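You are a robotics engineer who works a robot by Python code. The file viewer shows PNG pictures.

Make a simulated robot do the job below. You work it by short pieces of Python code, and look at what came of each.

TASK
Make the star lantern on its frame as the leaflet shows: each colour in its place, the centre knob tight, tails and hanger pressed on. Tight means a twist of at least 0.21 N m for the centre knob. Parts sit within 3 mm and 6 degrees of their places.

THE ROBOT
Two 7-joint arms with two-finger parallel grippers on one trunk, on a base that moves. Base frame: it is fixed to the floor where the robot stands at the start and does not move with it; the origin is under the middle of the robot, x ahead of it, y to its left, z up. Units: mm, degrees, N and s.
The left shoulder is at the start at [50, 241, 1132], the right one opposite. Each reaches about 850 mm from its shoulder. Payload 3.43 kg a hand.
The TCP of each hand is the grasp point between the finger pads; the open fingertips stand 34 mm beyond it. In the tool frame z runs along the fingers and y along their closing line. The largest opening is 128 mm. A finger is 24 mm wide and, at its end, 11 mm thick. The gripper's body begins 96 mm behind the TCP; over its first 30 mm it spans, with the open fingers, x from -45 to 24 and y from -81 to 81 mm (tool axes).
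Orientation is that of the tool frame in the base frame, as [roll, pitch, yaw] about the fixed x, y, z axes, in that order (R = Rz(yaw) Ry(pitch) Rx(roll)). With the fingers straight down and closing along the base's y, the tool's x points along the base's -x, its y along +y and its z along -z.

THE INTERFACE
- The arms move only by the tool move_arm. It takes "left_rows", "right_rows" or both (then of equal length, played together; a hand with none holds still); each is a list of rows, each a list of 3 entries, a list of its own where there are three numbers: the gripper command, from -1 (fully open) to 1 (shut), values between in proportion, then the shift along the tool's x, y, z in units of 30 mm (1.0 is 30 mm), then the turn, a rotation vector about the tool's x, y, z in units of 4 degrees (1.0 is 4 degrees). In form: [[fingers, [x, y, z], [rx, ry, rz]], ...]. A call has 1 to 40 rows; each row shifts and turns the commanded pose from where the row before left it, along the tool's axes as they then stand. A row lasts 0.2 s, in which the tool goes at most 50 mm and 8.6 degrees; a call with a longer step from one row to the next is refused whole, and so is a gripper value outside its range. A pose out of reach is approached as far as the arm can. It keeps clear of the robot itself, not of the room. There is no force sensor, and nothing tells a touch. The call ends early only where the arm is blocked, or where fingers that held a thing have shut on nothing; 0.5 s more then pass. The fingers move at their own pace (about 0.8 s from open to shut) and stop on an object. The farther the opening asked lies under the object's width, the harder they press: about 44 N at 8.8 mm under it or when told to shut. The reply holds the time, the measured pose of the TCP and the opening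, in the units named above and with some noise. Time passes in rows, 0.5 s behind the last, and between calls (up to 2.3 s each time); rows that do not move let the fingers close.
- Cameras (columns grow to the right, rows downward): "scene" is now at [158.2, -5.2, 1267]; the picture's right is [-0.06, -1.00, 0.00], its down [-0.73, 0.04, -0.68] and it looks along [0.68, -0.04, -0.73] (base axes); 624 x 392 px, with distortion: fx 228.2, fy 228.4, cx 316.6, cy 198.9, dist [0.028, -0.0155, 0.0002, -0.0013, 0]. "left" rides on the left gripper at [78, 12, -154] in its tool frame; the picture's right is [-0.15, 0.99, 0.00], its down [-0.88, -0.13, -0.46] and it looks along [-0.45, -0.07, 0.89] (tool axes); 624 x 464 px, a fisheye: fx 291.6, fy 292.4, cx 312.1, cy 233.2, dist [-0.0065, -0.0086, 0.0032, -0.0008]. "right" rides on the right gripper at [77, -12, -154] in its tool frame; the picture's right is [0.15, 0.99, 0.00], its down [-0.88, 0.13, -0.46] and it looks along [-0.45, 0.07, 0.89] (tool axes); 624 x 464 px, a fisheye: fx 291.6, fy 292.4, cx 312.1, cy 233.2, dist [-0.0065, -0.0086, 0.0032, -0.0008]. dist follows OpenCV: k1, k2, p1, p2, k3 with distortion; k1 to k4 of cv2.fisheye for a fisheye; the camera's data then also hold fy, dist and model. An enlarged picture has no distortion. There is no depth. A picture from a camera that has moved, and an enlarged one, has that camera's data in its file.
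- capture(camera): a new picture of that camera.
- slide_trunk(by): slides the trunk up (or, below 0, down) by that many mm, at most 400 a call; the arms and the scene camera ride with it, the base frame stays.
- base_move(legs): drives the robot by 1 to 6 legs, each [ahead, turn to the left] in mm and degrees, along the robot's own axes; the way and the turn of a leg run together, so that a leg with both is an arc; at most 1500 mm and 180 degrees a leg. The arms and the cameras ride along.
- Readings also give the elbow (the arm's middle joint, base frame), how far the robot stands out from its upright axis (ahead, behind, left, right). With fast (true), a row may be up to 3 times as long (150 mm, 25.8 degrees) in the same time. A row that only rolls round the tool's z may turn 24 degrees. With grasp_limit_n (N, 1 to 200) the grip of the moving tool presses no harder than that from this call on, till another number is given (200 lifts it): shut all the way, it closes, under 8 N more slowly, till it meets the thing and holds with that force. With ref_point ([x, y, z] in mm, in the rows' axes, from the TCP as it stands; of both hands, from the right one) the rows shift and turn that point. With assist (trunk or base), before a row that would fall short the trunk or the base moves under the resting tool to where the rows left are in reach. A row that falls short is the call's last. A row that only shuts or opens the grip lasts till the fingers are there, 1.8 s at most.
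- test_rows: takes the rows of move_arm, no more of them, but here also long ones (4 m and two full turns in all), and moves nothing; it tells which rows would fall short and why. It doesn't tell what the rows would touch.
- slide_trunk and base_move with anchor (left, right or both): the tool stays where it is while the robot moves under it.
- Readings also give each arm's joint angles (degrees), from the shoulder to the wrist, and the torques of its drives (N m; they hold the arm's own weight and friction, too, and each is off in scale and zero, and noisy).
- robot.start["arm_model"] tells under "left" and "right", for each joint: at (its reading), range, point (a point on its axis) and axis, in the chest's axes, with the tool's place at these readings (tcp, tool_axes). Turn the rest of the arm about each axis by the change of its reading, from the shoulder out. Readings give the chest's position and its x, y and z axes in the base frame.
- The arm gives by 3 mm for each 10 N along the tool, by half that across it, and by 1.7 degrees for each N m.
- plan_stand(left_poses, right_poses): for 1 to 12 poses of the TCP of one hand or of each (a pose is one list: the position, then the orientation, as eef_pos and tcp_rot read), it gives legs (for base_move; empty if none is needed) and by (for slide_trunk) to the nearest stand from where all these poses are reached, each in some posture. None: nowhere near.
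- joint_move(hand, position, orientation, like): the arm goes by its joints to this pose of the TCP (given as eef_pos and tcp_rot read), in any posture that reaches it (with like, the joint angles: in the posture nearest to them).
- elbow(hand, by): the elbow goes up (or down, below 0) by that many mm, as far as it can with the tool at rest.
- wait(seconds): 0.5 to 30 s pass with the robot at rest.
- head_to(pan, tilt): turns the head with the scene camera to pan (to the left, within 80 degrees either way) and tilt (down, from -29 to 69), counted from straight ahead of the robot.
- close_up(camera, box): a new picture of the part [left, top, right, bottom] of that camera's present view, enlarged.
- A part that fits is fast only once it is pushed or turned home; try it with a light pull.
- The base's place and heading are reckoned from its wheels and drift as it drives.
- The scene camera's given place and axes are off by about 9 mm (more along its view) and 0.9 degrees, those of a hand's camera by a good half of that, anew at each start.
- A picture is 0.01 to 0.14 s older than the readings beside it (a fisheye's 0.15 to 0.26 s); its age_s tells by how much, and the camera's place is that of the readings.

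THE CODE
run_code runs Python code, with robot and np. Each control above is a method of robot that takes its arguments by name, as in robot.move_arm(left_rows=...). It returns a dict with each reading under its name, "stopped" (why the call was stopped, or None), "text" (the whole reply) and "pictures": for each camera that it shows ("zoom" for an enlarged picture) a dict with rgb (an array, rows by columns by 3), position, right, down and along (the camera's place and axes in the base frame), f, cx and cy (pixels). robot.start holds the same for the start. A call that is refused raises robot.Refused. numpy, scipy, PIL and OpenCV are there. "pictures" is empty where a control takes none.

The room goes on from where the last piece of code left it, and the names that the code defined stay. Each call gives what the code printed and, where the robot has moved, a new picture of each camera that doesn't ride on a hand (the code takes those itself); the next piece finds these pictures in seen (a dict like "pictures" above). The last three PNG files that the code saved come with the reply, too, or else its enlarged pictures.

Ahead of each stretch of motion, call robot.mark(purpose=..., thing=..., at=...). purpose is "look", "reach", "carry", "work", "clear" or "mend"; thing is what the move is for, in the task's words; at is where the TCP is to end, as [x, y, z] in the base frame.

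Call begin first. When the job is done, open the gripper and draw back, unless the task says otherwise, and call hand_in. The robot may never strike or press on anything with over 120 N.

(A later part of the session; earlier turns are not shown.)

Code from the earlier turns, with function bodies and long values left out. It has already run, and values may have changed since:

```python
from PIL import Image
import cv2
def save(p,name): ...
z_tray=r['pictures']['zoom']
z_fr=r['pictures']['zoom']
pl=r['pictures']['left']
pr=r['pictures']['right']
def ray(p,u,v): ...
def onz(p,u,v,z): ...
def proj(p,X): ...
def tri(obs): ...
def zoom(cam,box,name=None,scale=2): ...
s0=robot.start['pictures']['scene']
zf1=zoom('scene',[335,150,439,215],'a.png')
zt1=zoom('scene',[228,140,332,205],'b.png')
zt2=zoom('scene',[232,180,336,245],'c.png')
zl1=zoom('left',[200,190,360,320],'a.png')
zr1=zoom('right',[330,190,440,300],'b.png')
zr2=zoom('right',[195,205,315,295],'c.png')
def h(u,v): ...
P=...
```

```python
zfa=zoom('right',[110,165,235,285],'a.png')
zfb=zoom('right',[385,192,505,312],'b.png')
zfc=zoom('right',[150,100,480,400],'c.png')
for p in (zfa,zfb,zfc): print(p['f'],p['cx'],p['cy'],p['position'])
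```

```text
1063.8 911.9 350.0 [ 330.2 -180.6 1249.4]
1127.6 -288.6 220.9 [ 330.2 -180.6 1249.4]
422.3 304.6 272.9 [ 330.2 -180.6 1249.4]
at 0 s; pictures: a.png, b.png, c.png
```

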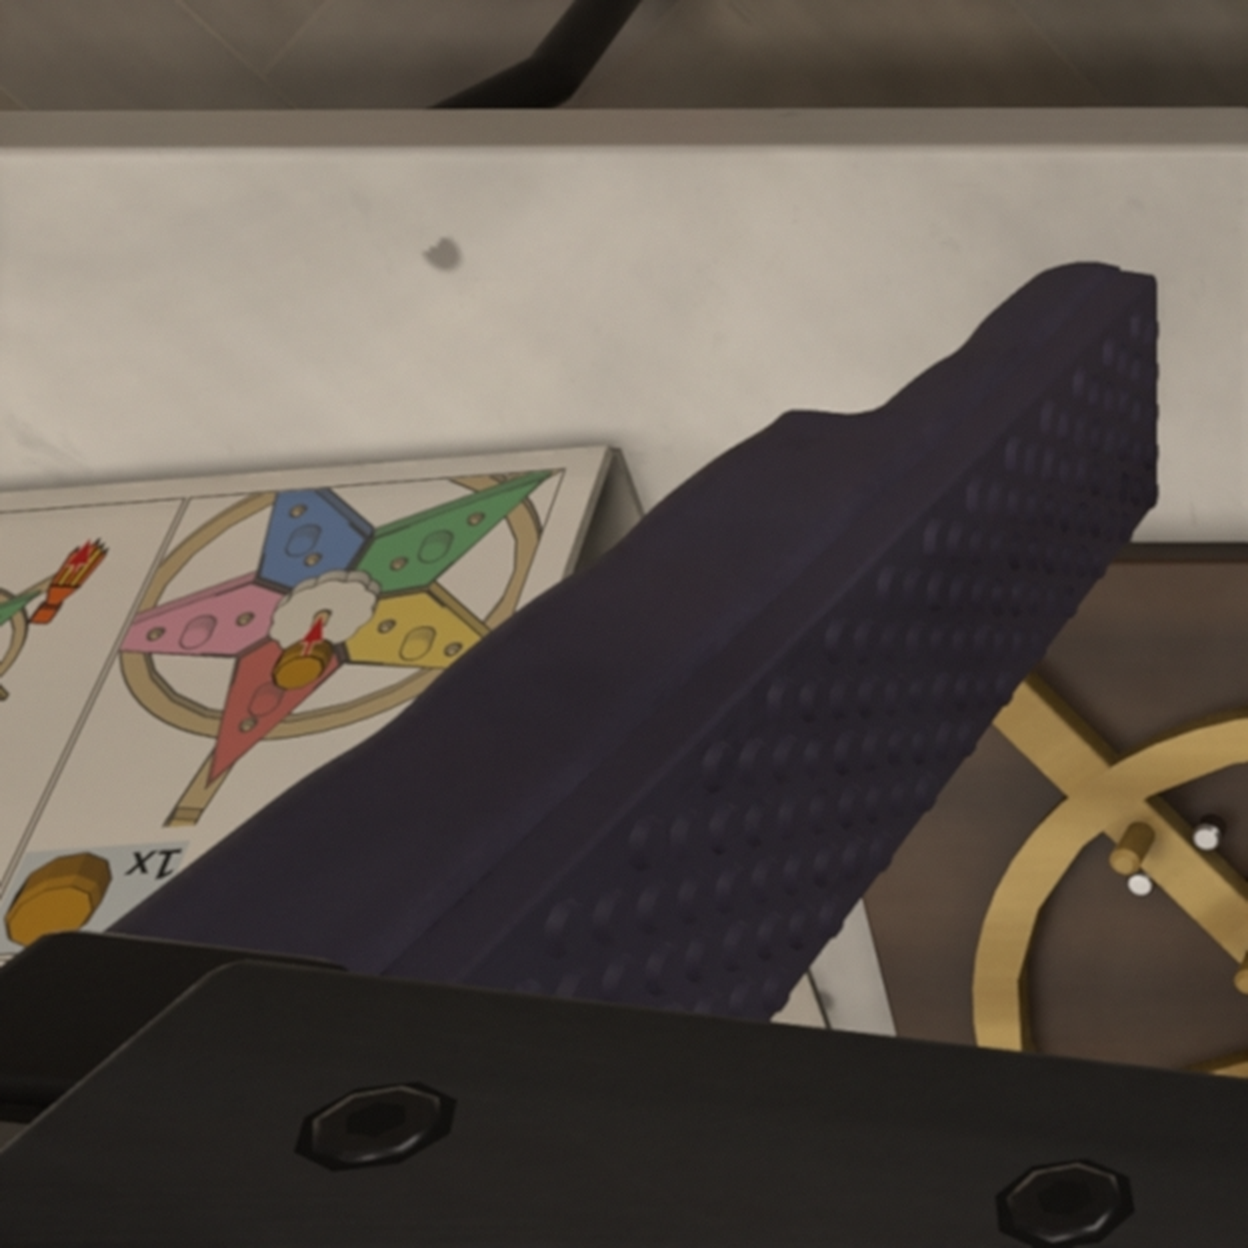

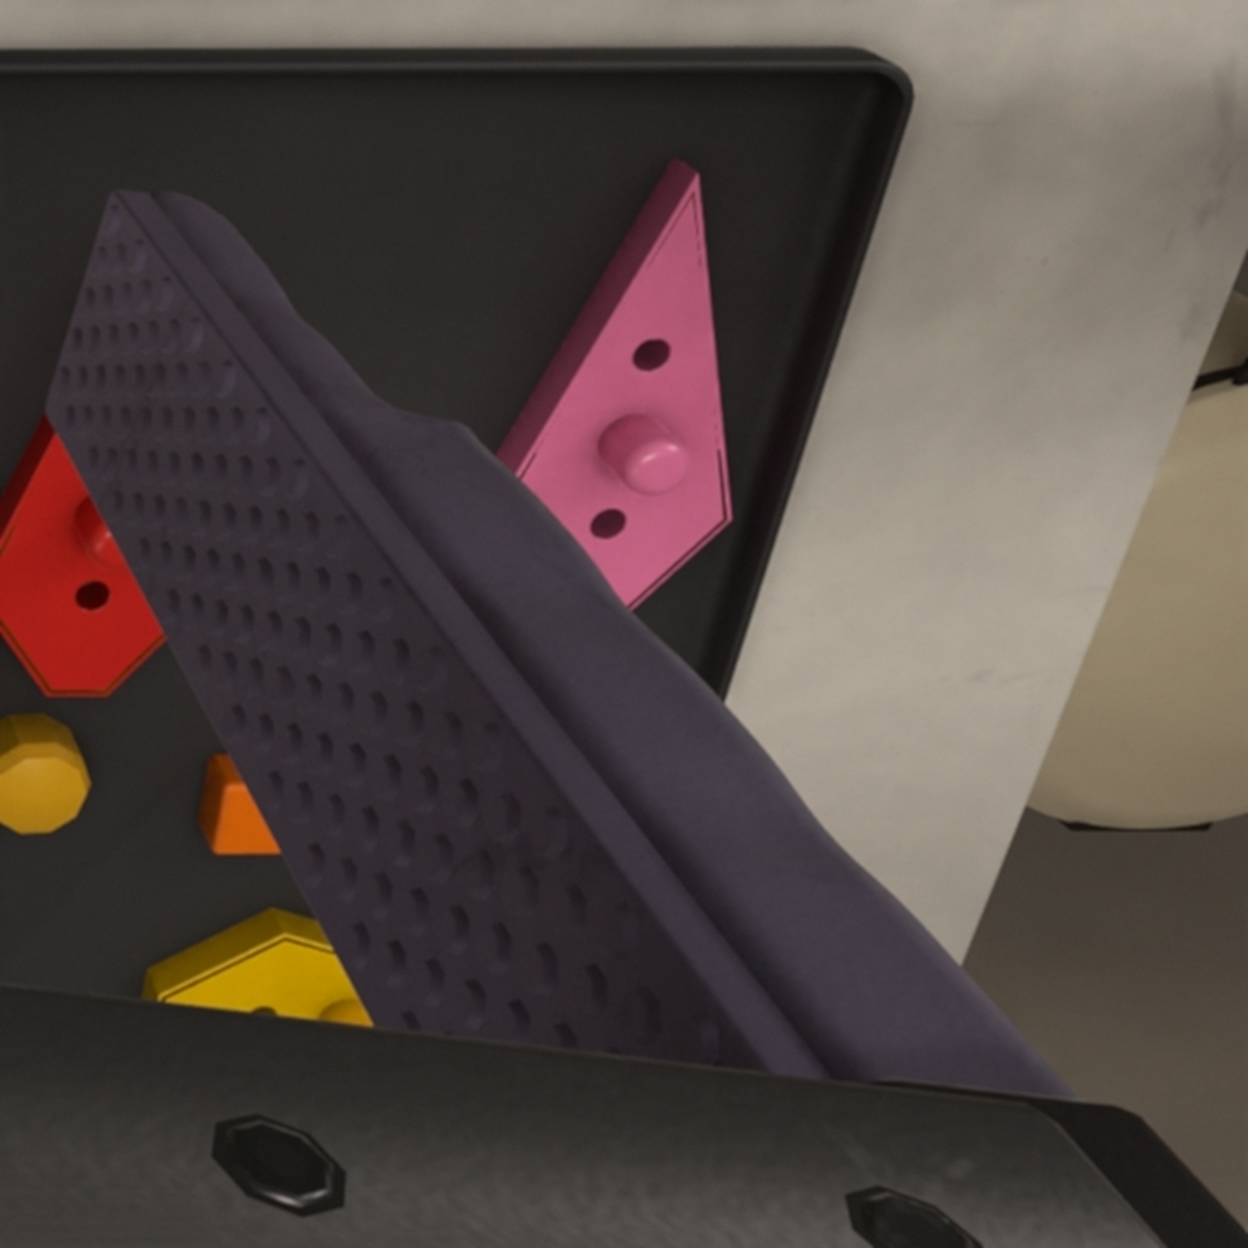

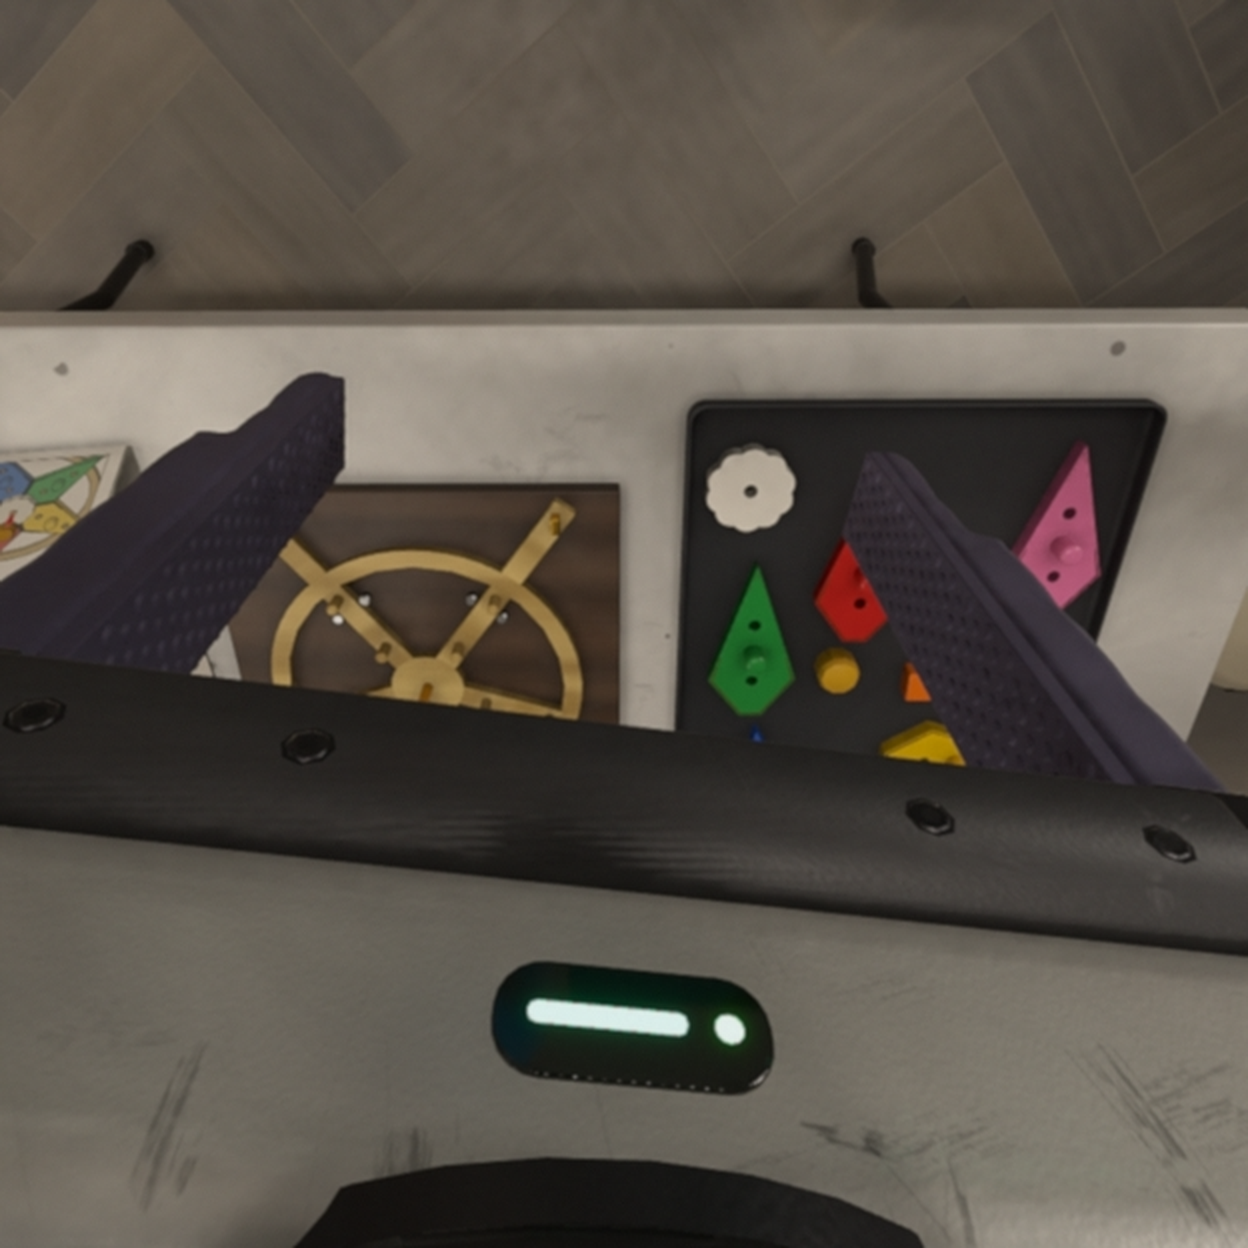

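```python
from scipy.spatial.transform import Rotation as Rot
from scipy.optimize import least_squares
def Rm(rpy): return Rot.from_euler('xyz',rpy,degrees=True).as_matrix()
def camR(p): 
    M=np.stack([p['right'],p['down'],p['along']],1); U,_,V=np.linalg.svd(M); return U@V
S=robot.start
Rt=Rm(S['right_tcp_rot']); tt=np.array(S['right_eef_pos'])
Rc0=Rt.T@camR(pr); tc0=Rt.T@(pr['position']-tt)
np.set_printoptions(precision=4); print(Rc0,tc0)
def intool(p,Rc,tc):
    q=dict(p); q['position']=tc; q['right'],q['down'],q['along']=Rc.T; return q
def ony(p,u,v,y):
    d=ray(p,u,v); return p['position']+d*(y-p['position'][1])/d[1]
np.set_printoptions(precision=2)
for p,u,v,y in [(zfa,1156,277,-64),(zfa,1156,502,-64),(zr1,733,155,64),(zr1,641,445,64),(zfa,770,1018,-64),(zfa,460,980,-64),(zfb,373,1024,64),(zfb,775,1072,64)]:
    q=intool(p,Rc0,tc0); print(onz(q,*h(u,v),34), ony(q,*h(u,v),y))
print('table edge',[onz(zfc,*h(u,v),750) for u,v in [(0,325),(624,323),(1247,321)]])
print('feet',[onz(zfc,*h(u,v),10) for u,v in [(142,250),(862,248)]])
print('feet scene',[onz(s0,u,v,10) for u,v in [(267,331),(454,290)]])
print('wheels',[onz(pr,u,v,100) for u,v in [(340,50),(430,68)]],[onz(pl,u,v,100) for u,v in [(185,70),(275,46)]])
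print('leaflet',[onz(s0,u,v,750) for u,v in [(459,210),(563,190)]])
print('fan',onz(s0,458,130,760))
r=robot.capture(camera='right'); print(r.keys(), r['text'])
print(robot.plan_stand(right_poses=[[535,160,810,180,0,188],[790,170,810,180,0,278],[840,-230,820,180,0,188],[570,-350,820,180,0,188],[700,-249,830,180,0,188],[650,-25,810,180,0,188],[850,-20,810,180,0,278]])['text'])
```

```text
[[ 0.1456 -0.8804 -0.4514]
 [ 0.9893  0.1292  0.0672]
 [-0.0009 -0.4564  0.8898]] [  77.8453  -12.9354 -153.3644]
[ 16.36 -64.37  34.  ] [ 16.8  -64.    32.65]
[ -5.52 -64.29  34.  ] [ -5.06 -64.    32.95]
[16.45 58.03 34.  ] [11.28 64.   49.77]
[-5.4  57.79 34.  ] [-12.71  64.    50.46]
[ -71.41 -104.96   34.  ] [ -4.98 -64.   -49.39]
[ -71.17 -137.09   34.  ] [ 16.56 -64.   -76.3 ]
[-71.99 112.62  34.  ] [-13.97  64.   -38.56]
[-72.16 158.29  34.  ] [ 10.45  64.   -69.18]
table edge [array([ 489.74, -517.33,  750.  ]), array([ 436.14, -156.18,  750.  ]), array([382.65, 204.19, 750.  ])]
feet [array([ 590.13, -801.43,   10.  ]), array([442.96, 193.19,  10.  ])]
feet scene [array([463.79, 217.84,  10.  ]), array([ 603.81, -782.62,   10.  ])]
wheels [array([ 132.97, -102.03,  100.  ]), array([117.79, 262.32, 100.  ])] [array([ 125.69, -263.69,  100.  ]), array([122.14,  87.49, 100.  ])]
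leaflet [array([ 568.59, -449.11,  750.  ]), array([ 630.12, -819.09,  750.  ])]
fan [ 984.63 -644.94  760.  ]
dict_keys(['stopped', 'text', 'taken', 'pictures']) taken
legs: [[150.0, 0.0], [0.0, 60.0]]
by: 0.0
at 0 s; pictures: scene
```

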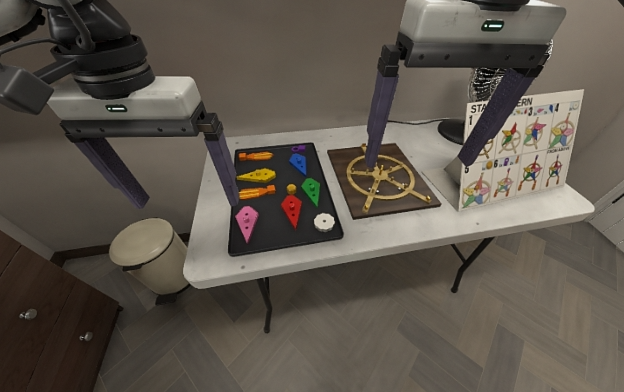

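```python
def corr(p,c):
    R=camR(p); q=dict(p); R2=R@Rot.from_rotvec(np.radians(c[3:6])).as_matrix()
    q['position']=p['position']+R@c[:3]; q['right'],q['down'],q['along']=R2.T; return q
for p in (s0,zf1,zt1,zt2,z_tray,z_fr): p['cam']='scene'
for p in (pl,zl1): p['cam']='left'
for p in (pr,zr1,zr2,zfa,zfb,zfc): p['cam']='right'
P['p_in'].append((zfb,608,523)); P['p_out'].append((zfb,651,354))
O={k:[(p,*h(u,v)) for p,u,v in o] for k,o in P.items()}
O['spotA']=[(s0,243,267),(pl,295,154),(zfc,*h(1118,348))]
O['foot1']=[(s0,267,331),(zfc,*h(862,248))]
O['foot2']=[(s0,454,290),(zfc,*h(142,250))]
O['boardc']=[(z_fr,184,355),(zfc,*h(619,490))]
def nrm(p,u,v):
    d=ray(p,u,v); M=np.stack([p['right'],p['down'],p['along']],1); c=np.linalg.solve(M,d); return c[:2]/c[2]
FING=[(zfa,1156,277,1,-64),(zfa,1156,502,-1,-64),(zr1,733,155,1,64),(zr1,641,445,-1,64)]
names=list(O); X0=np.array([tri(O[k])[0] for k in names])
obs=[(i,p['cam'],camR(p),p['position'],nrm(p,u,v),p['f']) for i,k in enumerate(names) for p,u,v in O[k]]
flat=['g_out','g_in','r_in','r_out','p_in','p_out','gtip']; flat2=['pegLo','pegLi','pegRo','pegRi']
def res(x):
    C={'scene':x[:6],'left':x[6:12],'right':x[12:18]}; X=x[19:].reshape(-1,3); out=[]
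    dR={k:Rot.from_rotvec(np.radians(c[3:])).as_matrix() for k,c in C.items()}
    for i,cam,R,t,n,f in obs:
        c=dR[cam].T@(R.T@(X[i]-t)-C[cam][:3]); out+=list((c[:2]/c[2]-n)*f/1.0)
    for p,u,v,sx,y in FING:
        c=dR['right'].T@(Rc0.T@(np.array([sx*x[18],y,34])-tc0)-C['right'][:3]); out+=list((c[:2]/c[2]-nrm(p,*h(u,v)))*200/0.7)
    out+=list(C['scene']/[6,6,10,.6,.6,.6])+list(C['left']/[3.5,3.5,6,.35,.35,.35])+list(C['right']/[3.5,3.5,6,.35,.35,.35])
    for fl in (flat,flat2):
        z=np.array([X[names.index(k),2] for k in fl]); out+=list((z-z.mean())/.2)
    return np.array(out)
sol=least_squares(res,np.r_[np.zeros(18),11.5,X0.ravel()],loss='soft_l1')
x=sol.x; C={'scene':x[:6],'left':x[6:12],'right':x[12:18]}; print(C,x[18],sol.cost)
for k,X in zip(names,x[19:].reshape(-1,3)): print(k,X)
print(np.round(sol.fun,1))
```

```text
{'scene': array([ 3.3 ,  7.14, -3.18, -0.21,  0.16, -0.97]), 'left': array([-0.48, -0.05,  5.32,  0.07,  0.04,  0.33]), 'right': array([ 1.88,  5.56, -6.73, -0.17,  0.13,  0.02])} 11.46806537207019 11.307157158912265
g_out [634.27 -29.62 756.8 ]
g_in [681.12 -21.34 756.81]
r_in [606.24  38.51 756.8 ]
r_out [558.9   31.6  756.81]
p_in [566.53 162.94 756.81]
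p_out [519.37 155.13 756.8 ]
ros [534.3  -54.9  756.54]
knob [667.53  39.15 759.98]
gtip [587.87 -37.78 756.81]
gtipb [588.4  -37.26 744.88]
postb [ 713.81 -252.86  765.12]
pegLo [ 634.06 -210.91  777.82]
pegLi [ 676.31 -232.73  777.83]
pegRo [ 650.14 -317.07  777.82]
pegRi [ 683.83 -283.68  777.82]
tabL [ 569.36 -176.95  774.45]
pin1 [ 649.97 -205.28  762.25]
pin2 [ 638.   -227.36  763.01]
pin3 [ 649.77 -299.47  761.58]
pin4 [ 666.56 -317.27  762.66]
spotA [414.03 151.69 740.34]
foot1 [448.37 201.96   7.42]
foot2 [ 592.89 -789.15   30.69]
boardc [ 546.74 -138.98  754.57]
[ 0.3 -0.2  0.3 -0.3  0.2 -0.3  0.2 -0.2  0.3 -0.5  0.2 -0.7  0.1  0.1  0.2 -0.1  0.   0.2  0.2 -0.1  0.2 -0.1  0.1 -0.1  0.   0.  -0.  -0.3 -0.   0.3 -0.
  0.1 -0.   0.2  0.  -0.1 -0.3 -0.3 -0.2 -0.3 -0.3  0.6 -0.1  4.7 -0.1 -0.4 -0.3  0.1 -0.2 -0.2 -0.2  0.2 -0.3  0.5 -0.3 -0.  -0.1  0.4 -0.2 -0.2 -0.1 -0.2
  0.2  0.2  0.2  0.2  0.2  0.3  0.1  0.3 -0.1 -0.2 -0.1 -0.2  0.2  0.2  0.1  0.1  0.3  0.3  0.2  0.3  0.2  0.2  0.1  0.2 -0.1 -0.1 -0.1 -0.1 -0.1 -0.1 -0.
 -0.1 -0.5 -0.4 -0.3 -0.4 -0.4  0.4 -0.1  0.6 -0.  -0.2 -0.2 -0.2 -0.1 -0.2  0.2  0.1  0.1  0.1  0.2  0.1  0.2  0.3  0.1 -0.  -0.1 -0.  -0.1  0.   0.2  0.1
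  0.5  1.2 -0.3 -0.4  0.3 -1.6 -0.1 -0.   0.9  0.2  0.1  0.9  0.5  1.6 -1.1 -0.5  0.4  0.1 -0.   0.  -0.   0.   0.  -0.   0.  -0.   0.  -0.  -0. ]
at 0 s; pictures: none, as the robot has not moved
```

```python
def cc(p): return corr(p,C[p['cam']])
q=cc(zt1)
for k,(u,v,z) in dict(y_out=(277,423,757),y_in=(452,405,757),b_out=(878,318,757),b_in=(828,223,757),t2blk=(176,182,763),t2tip=(549,177,750),t1blk=(515,571,763),hblk=(884,85,763),hring=(806,106,750),knobb=(761,608,745)).items(): print(k,onz(q,*h(u,v),z))
print('t1 block top',tri([(cc(zt1),*h(515,571)),(cc(zl1),*h(740,925))]))
print('red stud top',tri([(cc(zt2),*h(716,302)),(cc(zl1),*h(380,707))]))
q=cc(zf1)
for k,(u,v,z) in dict(tabR=(1121,563,774.5),pegYo=(219,222,778),pegYi=(392,238,778),pegPo=(800,154,778),pegPi=(673,203,778)).items(): print(k,onz(q,*h(u,v),z))
print('tabH',onz(cc(z_fr),226,57,774.5))
for z in (790,795,800,805): print('post top',onz(q,*h(571,190),z))
print('leaflet top-left',tri([(cc(s0),467,104),(cc(pl),53,391)]),'bottom-left',tri([(cc(s0),459,210),(cc(pl),70,273)]))
print('stand plate',onz(cc(z_fr),461,168,743),onz(cc(z_fr),610,330,743))
AM=robot.start['arm_model']
def fk(hand,qd):
    m=AM[hand]; R=np.eye(3); t=np.zeros(3); pts=[]
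    for a,pt,q0,qq in zip(m['axis'],m['point'],m['at'],qd):
        a=np.array(a)/np.linalg.norm(a); pt=np.array(pt); pts.append(R@pt+t)
        Rj=cv2.Rodrigues(a*np.radians(qq-q0))[0]; t=t+R@(pt-Rj@pt); R=R@Rj
    return R@np.array(m['tcp'])+t, R@np.array(m['tool_axes']).T, pts
def ik(hand,pos,yaw,q0):
    rng=np.array(AM[hand]['range']); Rd=Rm([180,0,yaw]); mid=rng.mean(1); hw=(rng[:,1]-rng[:,0])/2
    def f(qq):
        p,R,_=fk(hand,qq); return np.r_[p-pos,200*cv2.Rodrigues(Rd.T@R)[0].ravel(),1.0*((qq-mid)/hw)**5]
    s=least_squares(f,np.clip(q0,rng[:,0]+.1,rng[:,1]-.1),bounds=rng.T,max_nfev=60); return s.x,np.linalg.norm(s.fun[:6])
print(fk('right',AM['right']['at'])[:2])
```

```text
y_out [731.36 174.42 757.  ]
y_in [737.35 126.85 757.  ]
b_out [771.61   7.71 757.  ]
b_in [816.84  22.59 757.  ]
t2blk [835.06 218.23 763.  ]
t2tip [851.89 109.62 750.  ]
t1blk [664.22 102.28 763.  ]
hblk [879.09   5.24 763.  ]
hring [887.14  30.58 750.  ]
knobb [666.27  39.67 745.  ]
t1 block top (array([666.57, 102.86, 760.5 ]), [np.float64(0.1561597131910621), np.float64(0.15615971319113864)])
red stud top (array([582.5 ,  35.07, 771.36]), [np.float64(0.017236341975562425), np.float64(0.017236341975564586)])
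tabR [ 596.9  -368.01  774.5 ]
pegYo [ 730.27 -163.28  778.  ]
pegYi [ 721.94 -209.97  778.  ]
pegPo [ 754.82 -334.27  778.  ]
pegPi [ 734.35 -291.89  778.  ]
tabH [ 875.63 -227.42  774.5 ]
post top [ 726.36 -258.27  790.  ]
post top [ 720.3  -255.64  795.  ]
post top [ 714.23 -253.    800.  ]
post top [ 708.16 -250.36  805.  ]
leaflet top-left (array([ 703.69, -420.63, 1003.2 ]), [np.float64(0.1826330569312913), np.float64(0.1826330569315322)]) bottom-left (array([ 574.78, -467.85,  733.69]), [np.float64(2.405927958523791), np.float64(2.405927958523897)])
stand plate [ 750.17 -413.51  743.  ] [ 567.1  -457.93  743.  ]
(array([ 407.4, -167.6,  -35.7]), array([[-1.,  0., -0.],
       [ 0.,  1.,  0.],
       [ 0.,  0., -1.]]))
at 0 s; pictures: none, as the robot has not moved
```

```python
T=[('g',658,-25,793,190),('gP',655,-222,812,152),('y',734,151,793,97),('yP',726,-187,812,80),('r',582,35,793,188),('rP',780,-243,812,8),('p',543,159,793,9),('pP',745,-313,812,116),('b',794,15,793,18),('bP',667,-300,812,44),('ros',534,-55,781,60),('rosP',714,-253,812,60),('k',667,39,781,150),('kP',714,-253,826,150),('kP2',714,-253,826,-100),('h',879,5,781,75),('hP',876,-227,801,8),('t1',666,103,781,98),('t1P',569,-177,801,188),('t1b',666,103,781,-82),('t1Pb',569,-177,801,8),('t2',835,218,781,98),('t2P',597,-368,801,8)]
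import time
for L,th,dz in [(160,42,0),(150,50,0)]:
    a=np.radians(th); b=np.array([L*np.sin(a)/a,L*(1-np.cos(a))/a,1132+dz]); Rz=Rm([0,0,th]); print(L,th,b,b+Rz@[50,-241,0])
    for n,x_,y_,z_,yw in T:
        best=None
        for j7 in (-120,0,120):
            q0=np.array(AM['right']['at']); q0[6]=j7
            qq,e=ik('right',Rz.T@(np.array([x_,y_,z_])-b),yw-th,q0)
            if best is None or e<best[1]-.01: best=(qq,e)
            if e<.05: break
        print(n,np.round(best[0]),round(best[1],1),np.round(b+Rz@fk('right',best[0])[2][3]))
print('dresser',onz(cc(s0),121,308,0),onz(cc(s0),92,391,0),onz(cc(pl),488,148,0),'bin',onz(cc(s0),170,295,0))
```

```text
160 42 [ 146.05   56.06 1132.  ] [ 344.47  -89.58 1132.  ]
g [  67.   88.  -87.  121. -102.   73. -113.] 0.0 [ 574. -299. 1120.]
gP [  63.  119.  -92.  118.  -90.   61. -111.] 0.0 [ 443. -378. 1194.]
y [  67.   52.  -75.   87. -104.   86.  -21.] 0.0 [ 642. -134. 1056.]
yP [ 56. 106. -81. 105. -87.  65. -39.] 0.0 [ 507. -351. 1172.]
r [  66.   77.  -88.  131. -108.   78.  -90.] 0.0 [ 604. -257. 1097.]
rP [ 58. 103. -82.  87. -82.  67.  17.] 0.0 [ 520. -344. 1160.]
p [  79.   50.  -99.  121. -105.   79.  106.] 0.0 [ 651. -115. 1089.]
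pP [  69.  112.  -94.   88.  -81.   66. -100.] 0.0 [ 474. -370. 1166.]
b [ 70.  70. -83.  86. -96.  78.  40.] 0.0 [ 622. -223. 1093.]
bP [  80.  125. -102.  107.  -90.   69.  -20.] 0.0 [ 403. -394. 1157.]
ros [  32.   97.  -68.  144. -117.   65.   36.] 1.6 [ 549. -323. 1152.]
rosP [ 60. 114. -88. 103. -83.  62. -30.] 0.0 [ 473. -368. 1186.]
k [  63.   75.  -82.  114. -104.   77.  -68.] 0.0 [ 609. -247. 1089.]
kP [  76.  115.  -95.  103.  -88.   71. -120.] 0.0 [ 458. -378. 1157.]
kP2 [ -39.  143.  -57.  103. -149.  -31. -129.] 0.0 [ 595. -133. 1311.]
h [ 73.  59. -84.  57. -93.  78. -35.] 0.0 [ 641. -167. 1082.]
hP [ 79.  83. -98.  56. -80.  74.   6.] 0.0 [ 591. -278. 1118.]
t1 [  65.   63.  -81.  108. -105.   81.  -11.] 0.0 [ 631. -191. 1069.]
t1P [  31.  124.  -79.  137. -101.   40. -124.] 0.0 [ 468. -340. 1268.]
t1b [  39.   57.  -47.  108. -115.   95.  164.] 0.0 [ 606. -191.  999.]
t1Pb [  39.  123.  -84.  137. -102.   45.   55.] 0.0 [ 455. -354. 1252.]
t2 [  76.   28.  -81.   38. -100.   82.  -47.] 0.0 [ 635.   -1. 1065.]
t2P [  35.  131. -100.  109.  -59.   33.   -9.] 0.0 [ 426. -348. 1284.]
150 50 [ 131.67   61.4  1132.  ] [ 348.43  -55.21 1132.  ]
g [  40.  102.  -68.  123.  -97.   61. -116.] 0.0 [ 567. -272. 1175.]
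gP [  74.  131. -102.  116.  -91.   64. -119.] 0.0 [ 420. -354. 1181.]
y [  66.   66.  -77.   93. -100.   81.  -21.] 0.0 [ 645. -132. 1078.]
yP [ 63. 117. -92. 104. -84.  62. -45.] 0.0 [ 497. -322. 1188.]
r [  30.   92.  -56.  135. -107.   70.  -92.] 0.0 [ 594. -246. 1135.]
rP [ 69. 112. -95.  85. -79.  66.  11.] 0.0 [ 514. -316. 1167.]
p [  62.   64.  -81.  127. -109.   85.  104.] 0.0 [ 644. -122. 1063.]
pP [  60.  120.  -98.   84.  -69.   59. -109.] 0.0 [ 485. -326. 1198.]
b [ 71.  84. -88.  89. -92.  73.  38.] 0.0 [ 616. -212. 1115.]
bP [ 32. 129. -96. 103. -53.  36. -41.] 0.0 [ 479. -293. 1283.]
ros [  30.  111.  -76.  144. -116.   49.   35.] 5.9 [ 548. -278. 1216.]
rosP [  88.  126. -105.  100.  -92.   74.  -36.] 0.0 [ 443. -351. 1132.]
k [  65.   89.  -87.  117. -101.   70.  -69.] 0.0 [ 601. -235. 1121.]
kP [  74.  125.  -98.  100.  -84.   68. -127.] 0.0 [ 451. -346. 1174.]
kP2 [ -36.  136.  -70.  100. -141.  -35. -138.] 0.0 [ 606. -103. 1299.]
h [ 70.  72. -85.  61. -89.  75. -37.] 0.0 [ 639. -159. 1095.]
hP [ 64.  92. -88.  53. -74.  71.   0.] 0.0 [ 591. -250. 1129.]
t1 [  58.   77.  -76.  112. -103.   77.  -12.] 0.0 [ 627. -186. 1089.]
t1P [  23.  132.  -88.  135.  -95.   25. -131.] 0.0 [ 485. -269. 1311.]
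t1b [  20.   68.  -30.  112. -112.   91.  164.] 0.0 [ 604. -191. 1020.]
t1Pb [ 34. 132. -93. 135. -97.  32.  47.] 0.0 [ 463. -295. 1293.]
t2 [ 72.  44. -78.  50. -99.  81. -43.] 0.0 [ 649.  -13. 1065.]
t2P [  43.  136. -113.  103.  -51.   33.  -20.] 0.0 [ 429. -316. 1281.]
dresser [591.93 955.56   0.  ] [256.8  909.31   0.  ] [613.54 967.26   0.  ] bin [646.6  733.21   0.  ]
at 0 s; pictures: none, as the robot has not moved
```

```python
robot.mark(purpose='reach',thing='star points on the tray',at=[581,173,1096])
r=robot.base_move(legs=[[168,38]]); print(r['text'])
robot.mark(purpose='look',thing='frame and parts',at=[581,173,1096])
r=robot.head_to(pan=-55,tilt=52); print(r['text']); last=r
print({k:(v if k!='rgb' else v.shape) for k,v in r['pictures']['scene'].items()})
r2=robot.capture(camera='right'); p=r2['pictures']['right']; save(p,'a.png'); print({k:(v if k!='rgb' else v.shape) for k,v in p.items()})
```

```text
time: 2.5
left_eef_pos: [358.6, 444.1, 1027.1]
left_tcp_rot: [-180.0, 0.0, -141.5]
left_finger_gap: 128.0
left_joint angles: [103.5, 44.0, -81.6, 110.3, -74.3, 103.0, -111.0]
left_joint torques: [13.77, -1.85, 4.86, -0.4, 0.07, -0.07, -0.01]
left_elbow: [100.3, 575.9, 1189.8]
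right_eef_pos: [578.7, 177.7, 1096.1]
right_tcp_rot: [179.9, -0.1, -141.6]
right_finger_gap: 128.0
right_joint angles: [103.5, 37.5, -69.5, 101.8, -72.1, 115.2, -109.6]
right_joint torques: [11.14, -0.62, 7.56, -1.88, 0.02, 0.07, -0.07]
right_elbow: [648.8, -85.9, 1198.2]
trunk travel left (down, up): [-303.0, 98.0]
robot x, y, heading: [153.2, 55.9, 38.8]
stands out: [452.0, 280.0, 504.0, 484.0]
chest position: [155.2, 54.9, 1130.7]
chest axes: [[0.7824, 0.6228, -0.0002], [-0.6228, 0.7824, 0.0], [0.0001, 0.0002, 1.0]]
head pan, tilt: [-3.4, 47.1]
time: 4.1
left_eef_pos: [358.6, 444.1, 1027.3]
left_tcp_rot: [-180.0, 0.0, -141.5]
left_finger_gap: 128.0
left_joint angles: [103.5, 44.0, -81.6, 110.3, -74.3, 103.0, -111.0]
left_joint torques: [13.56, -1.05, 5.19, -0.23, 0.07, -0.08, 0.02]
left_elbow: [100.3, 575.9, 1189.8]
right_eef_pos: [578.8, 177.9, 1096.1]
right_tcp_rot: [180.0, 0.0, -141.6]
right_finger_gap: 128.0
right_joint angles: [103.5, 37.4, -69.5, 101.8, -72.1, 115.2, -109.6]
right_joint torques: [11.59, -0.85, 7.46, -1.59, 0.04, 0.1, 0.02]
right_elbow: [648.8, -85.9, 1198.2]
trunk travel left (down, up): [-303.0, 98.0]
robot x, y, heading: [153.4, 56.0, 38.8]
stands out: [452.0, 280.0, 504.0, 483.0]
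chest position: [155.3, 54.9, 1130.7]
chest axes: [[0.7822, 0.6231, 0.0], [-0.6231, 0.7822, 0.0], [0.0, 0.0, 1.0]]
head pan, tilt: [-55.0, 52.0]
Traceback (most recent call last):
  File "code12", line 6, in <module>
    print({k:(v if k!='rgb' else v.shape) for k,v in r['pictures']['scene'].items()})
                                                     ~~~~~~~~~~~~~^^^^^^^^^
KeyError: 'scene'
at 4 s; pictures: scene
```

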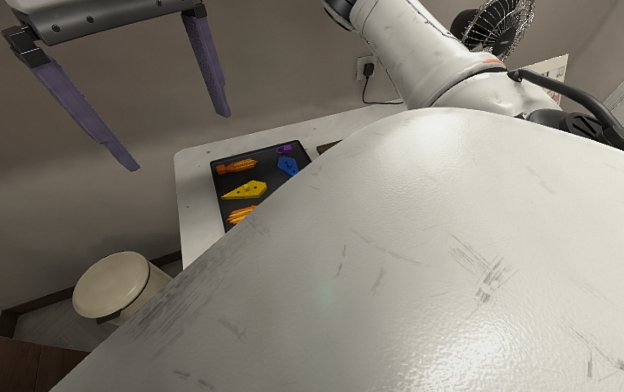

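```python
s1=seen['scene']; print({k:(v if k!='rgb' else v.shape) for k,v in s1.items()})
Rch=np.array(last['chest axes']).T; tch=np.array(last['chest position'])
print('cam in chest',Rch.T@(s1['position']-tch))
for u,v in [(50,391),(150,300),(250,215),(330,152),(400,112),(460,107),(540,121),(620,148)]:
    print((u,v),Rch.T@ray(s1,u,v))
r2=robot.capture(camera='right'); p=r2['pictures']['right']; save(p,'a.png'); print({k:(v if k!='rgb' else v.shape) for k,v in p.items()}); pr1=p; pr1['cam']='right'
r2=robot.capture(camera='left'); p=r2['pictures']['left']; save(p,'b.png')
```

```text
{'position': array([ 289.5,   75.3, 1259.7]), 'right': array([-0.28, -0.96,  0.  ]), 'down': array([-0.76,  0.22, -0.62]), 'along': array([ 0.59, -0.17, -0.79]), 'f': 228.2, 'cx': 316.6, 'cy': 198.9, 'fy': 228.4, 'dist': array([ 0.03, -0.02,  0.  , -0.  ,  0.  ]), 'model': 'radial', 'age_s': 0.032, 'rgb': (392, 624, 3)}
cam in chest [117.68 -67.66 129.  ]
(50, 391) [ 0.53  0.41 -0.74]
(150, 300) [ 0.57  0.15 -0.81]
(250, 215) [ 0.54 -0.28 -0.8 ]
(330, 152) [ 0.39 -0.66 -0.65]
(400, 112) [ 0.2  -0.85 -0.49]
(460, 107) [ 0.02 -0.9  -0.44]
(540, 121) [-0.2  -0.89 -0.4 ]
(620, 148) [-0.38 -0.84 -0.39]
{'position': array([ 525.8,  120.4, 1249.8]), 'right': array([-0.73,  0.68,  0.  ]), 'down': array([0.61, 0.65, 0.45]), 'along': array([ 0.31,  0.33, -0.89]), 'f': 291.6, 'cx': 312.1, 'cy': 233.2, 'fy': 292.4, 'dist': array([-0.01, -0.01,  0.  , -0.  ]), 'model': 'fisheye', 'age_s': 0.212, 'rgb': (464, 624, 3)}
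at 4 s; pictures: a.png, b.png
```

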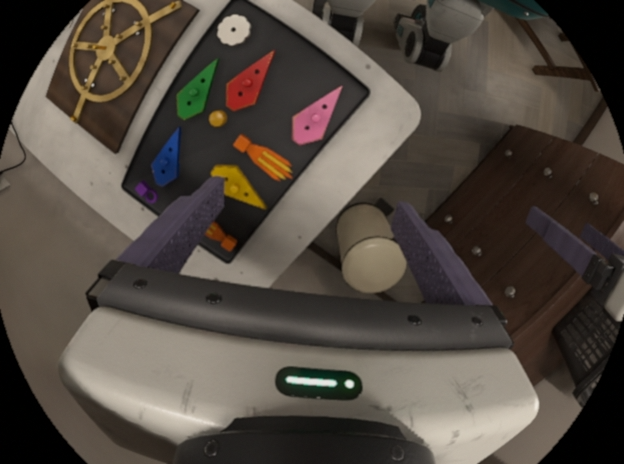

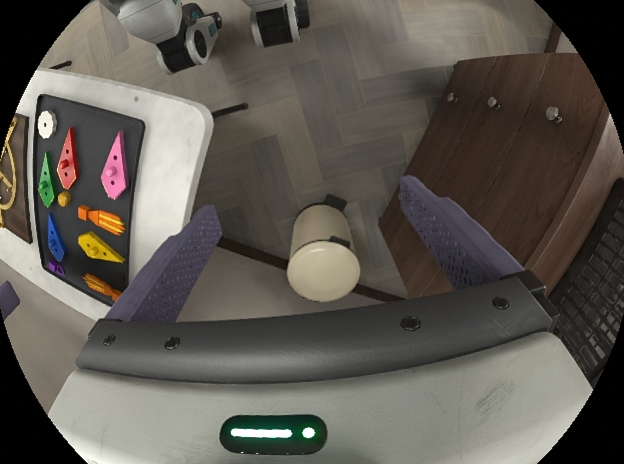

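```python
def zoom(cam,box,name=None,scale=2):
    r=robot.close_up(camera=cam,box=[int(round(b)) for b in box]); p=r['pictures']['zoom']; p['cam']=cam
    if name:
        im=Image.fromarray(p['rgb'])
        if scale!=1: im=im.resize((im.width*scale,im.height*scale),Image.LANCZOS)
        im.save(name)
    return p
za=zoom('right',[65,0,185,122],'a.png')
zb=zoom('right',[170,8,290,128],'b.png')
zc=zoom('right',[130,100,270,240],'c.png')
for p in (za,zb,zc): print(p['f'],p['cx'],p['cy'],p['position'],p['right'].tolist())
```

```text
364.2 780.9 780.9 [ 525.8  120.4 1249.8] [-0.7302, 0.6832, 0.0009]
850.4 644.7 944.9 [ 525.8  120.4 1249.8] [-0.7302, 0.6832, 0.0009]
959.1 763.2 577.4 [ 525.8  120.4 1249.8] [-0.7302, 0.6832, 0.0009]
at 4 s; pictures: a.png, b.png, c.png
```

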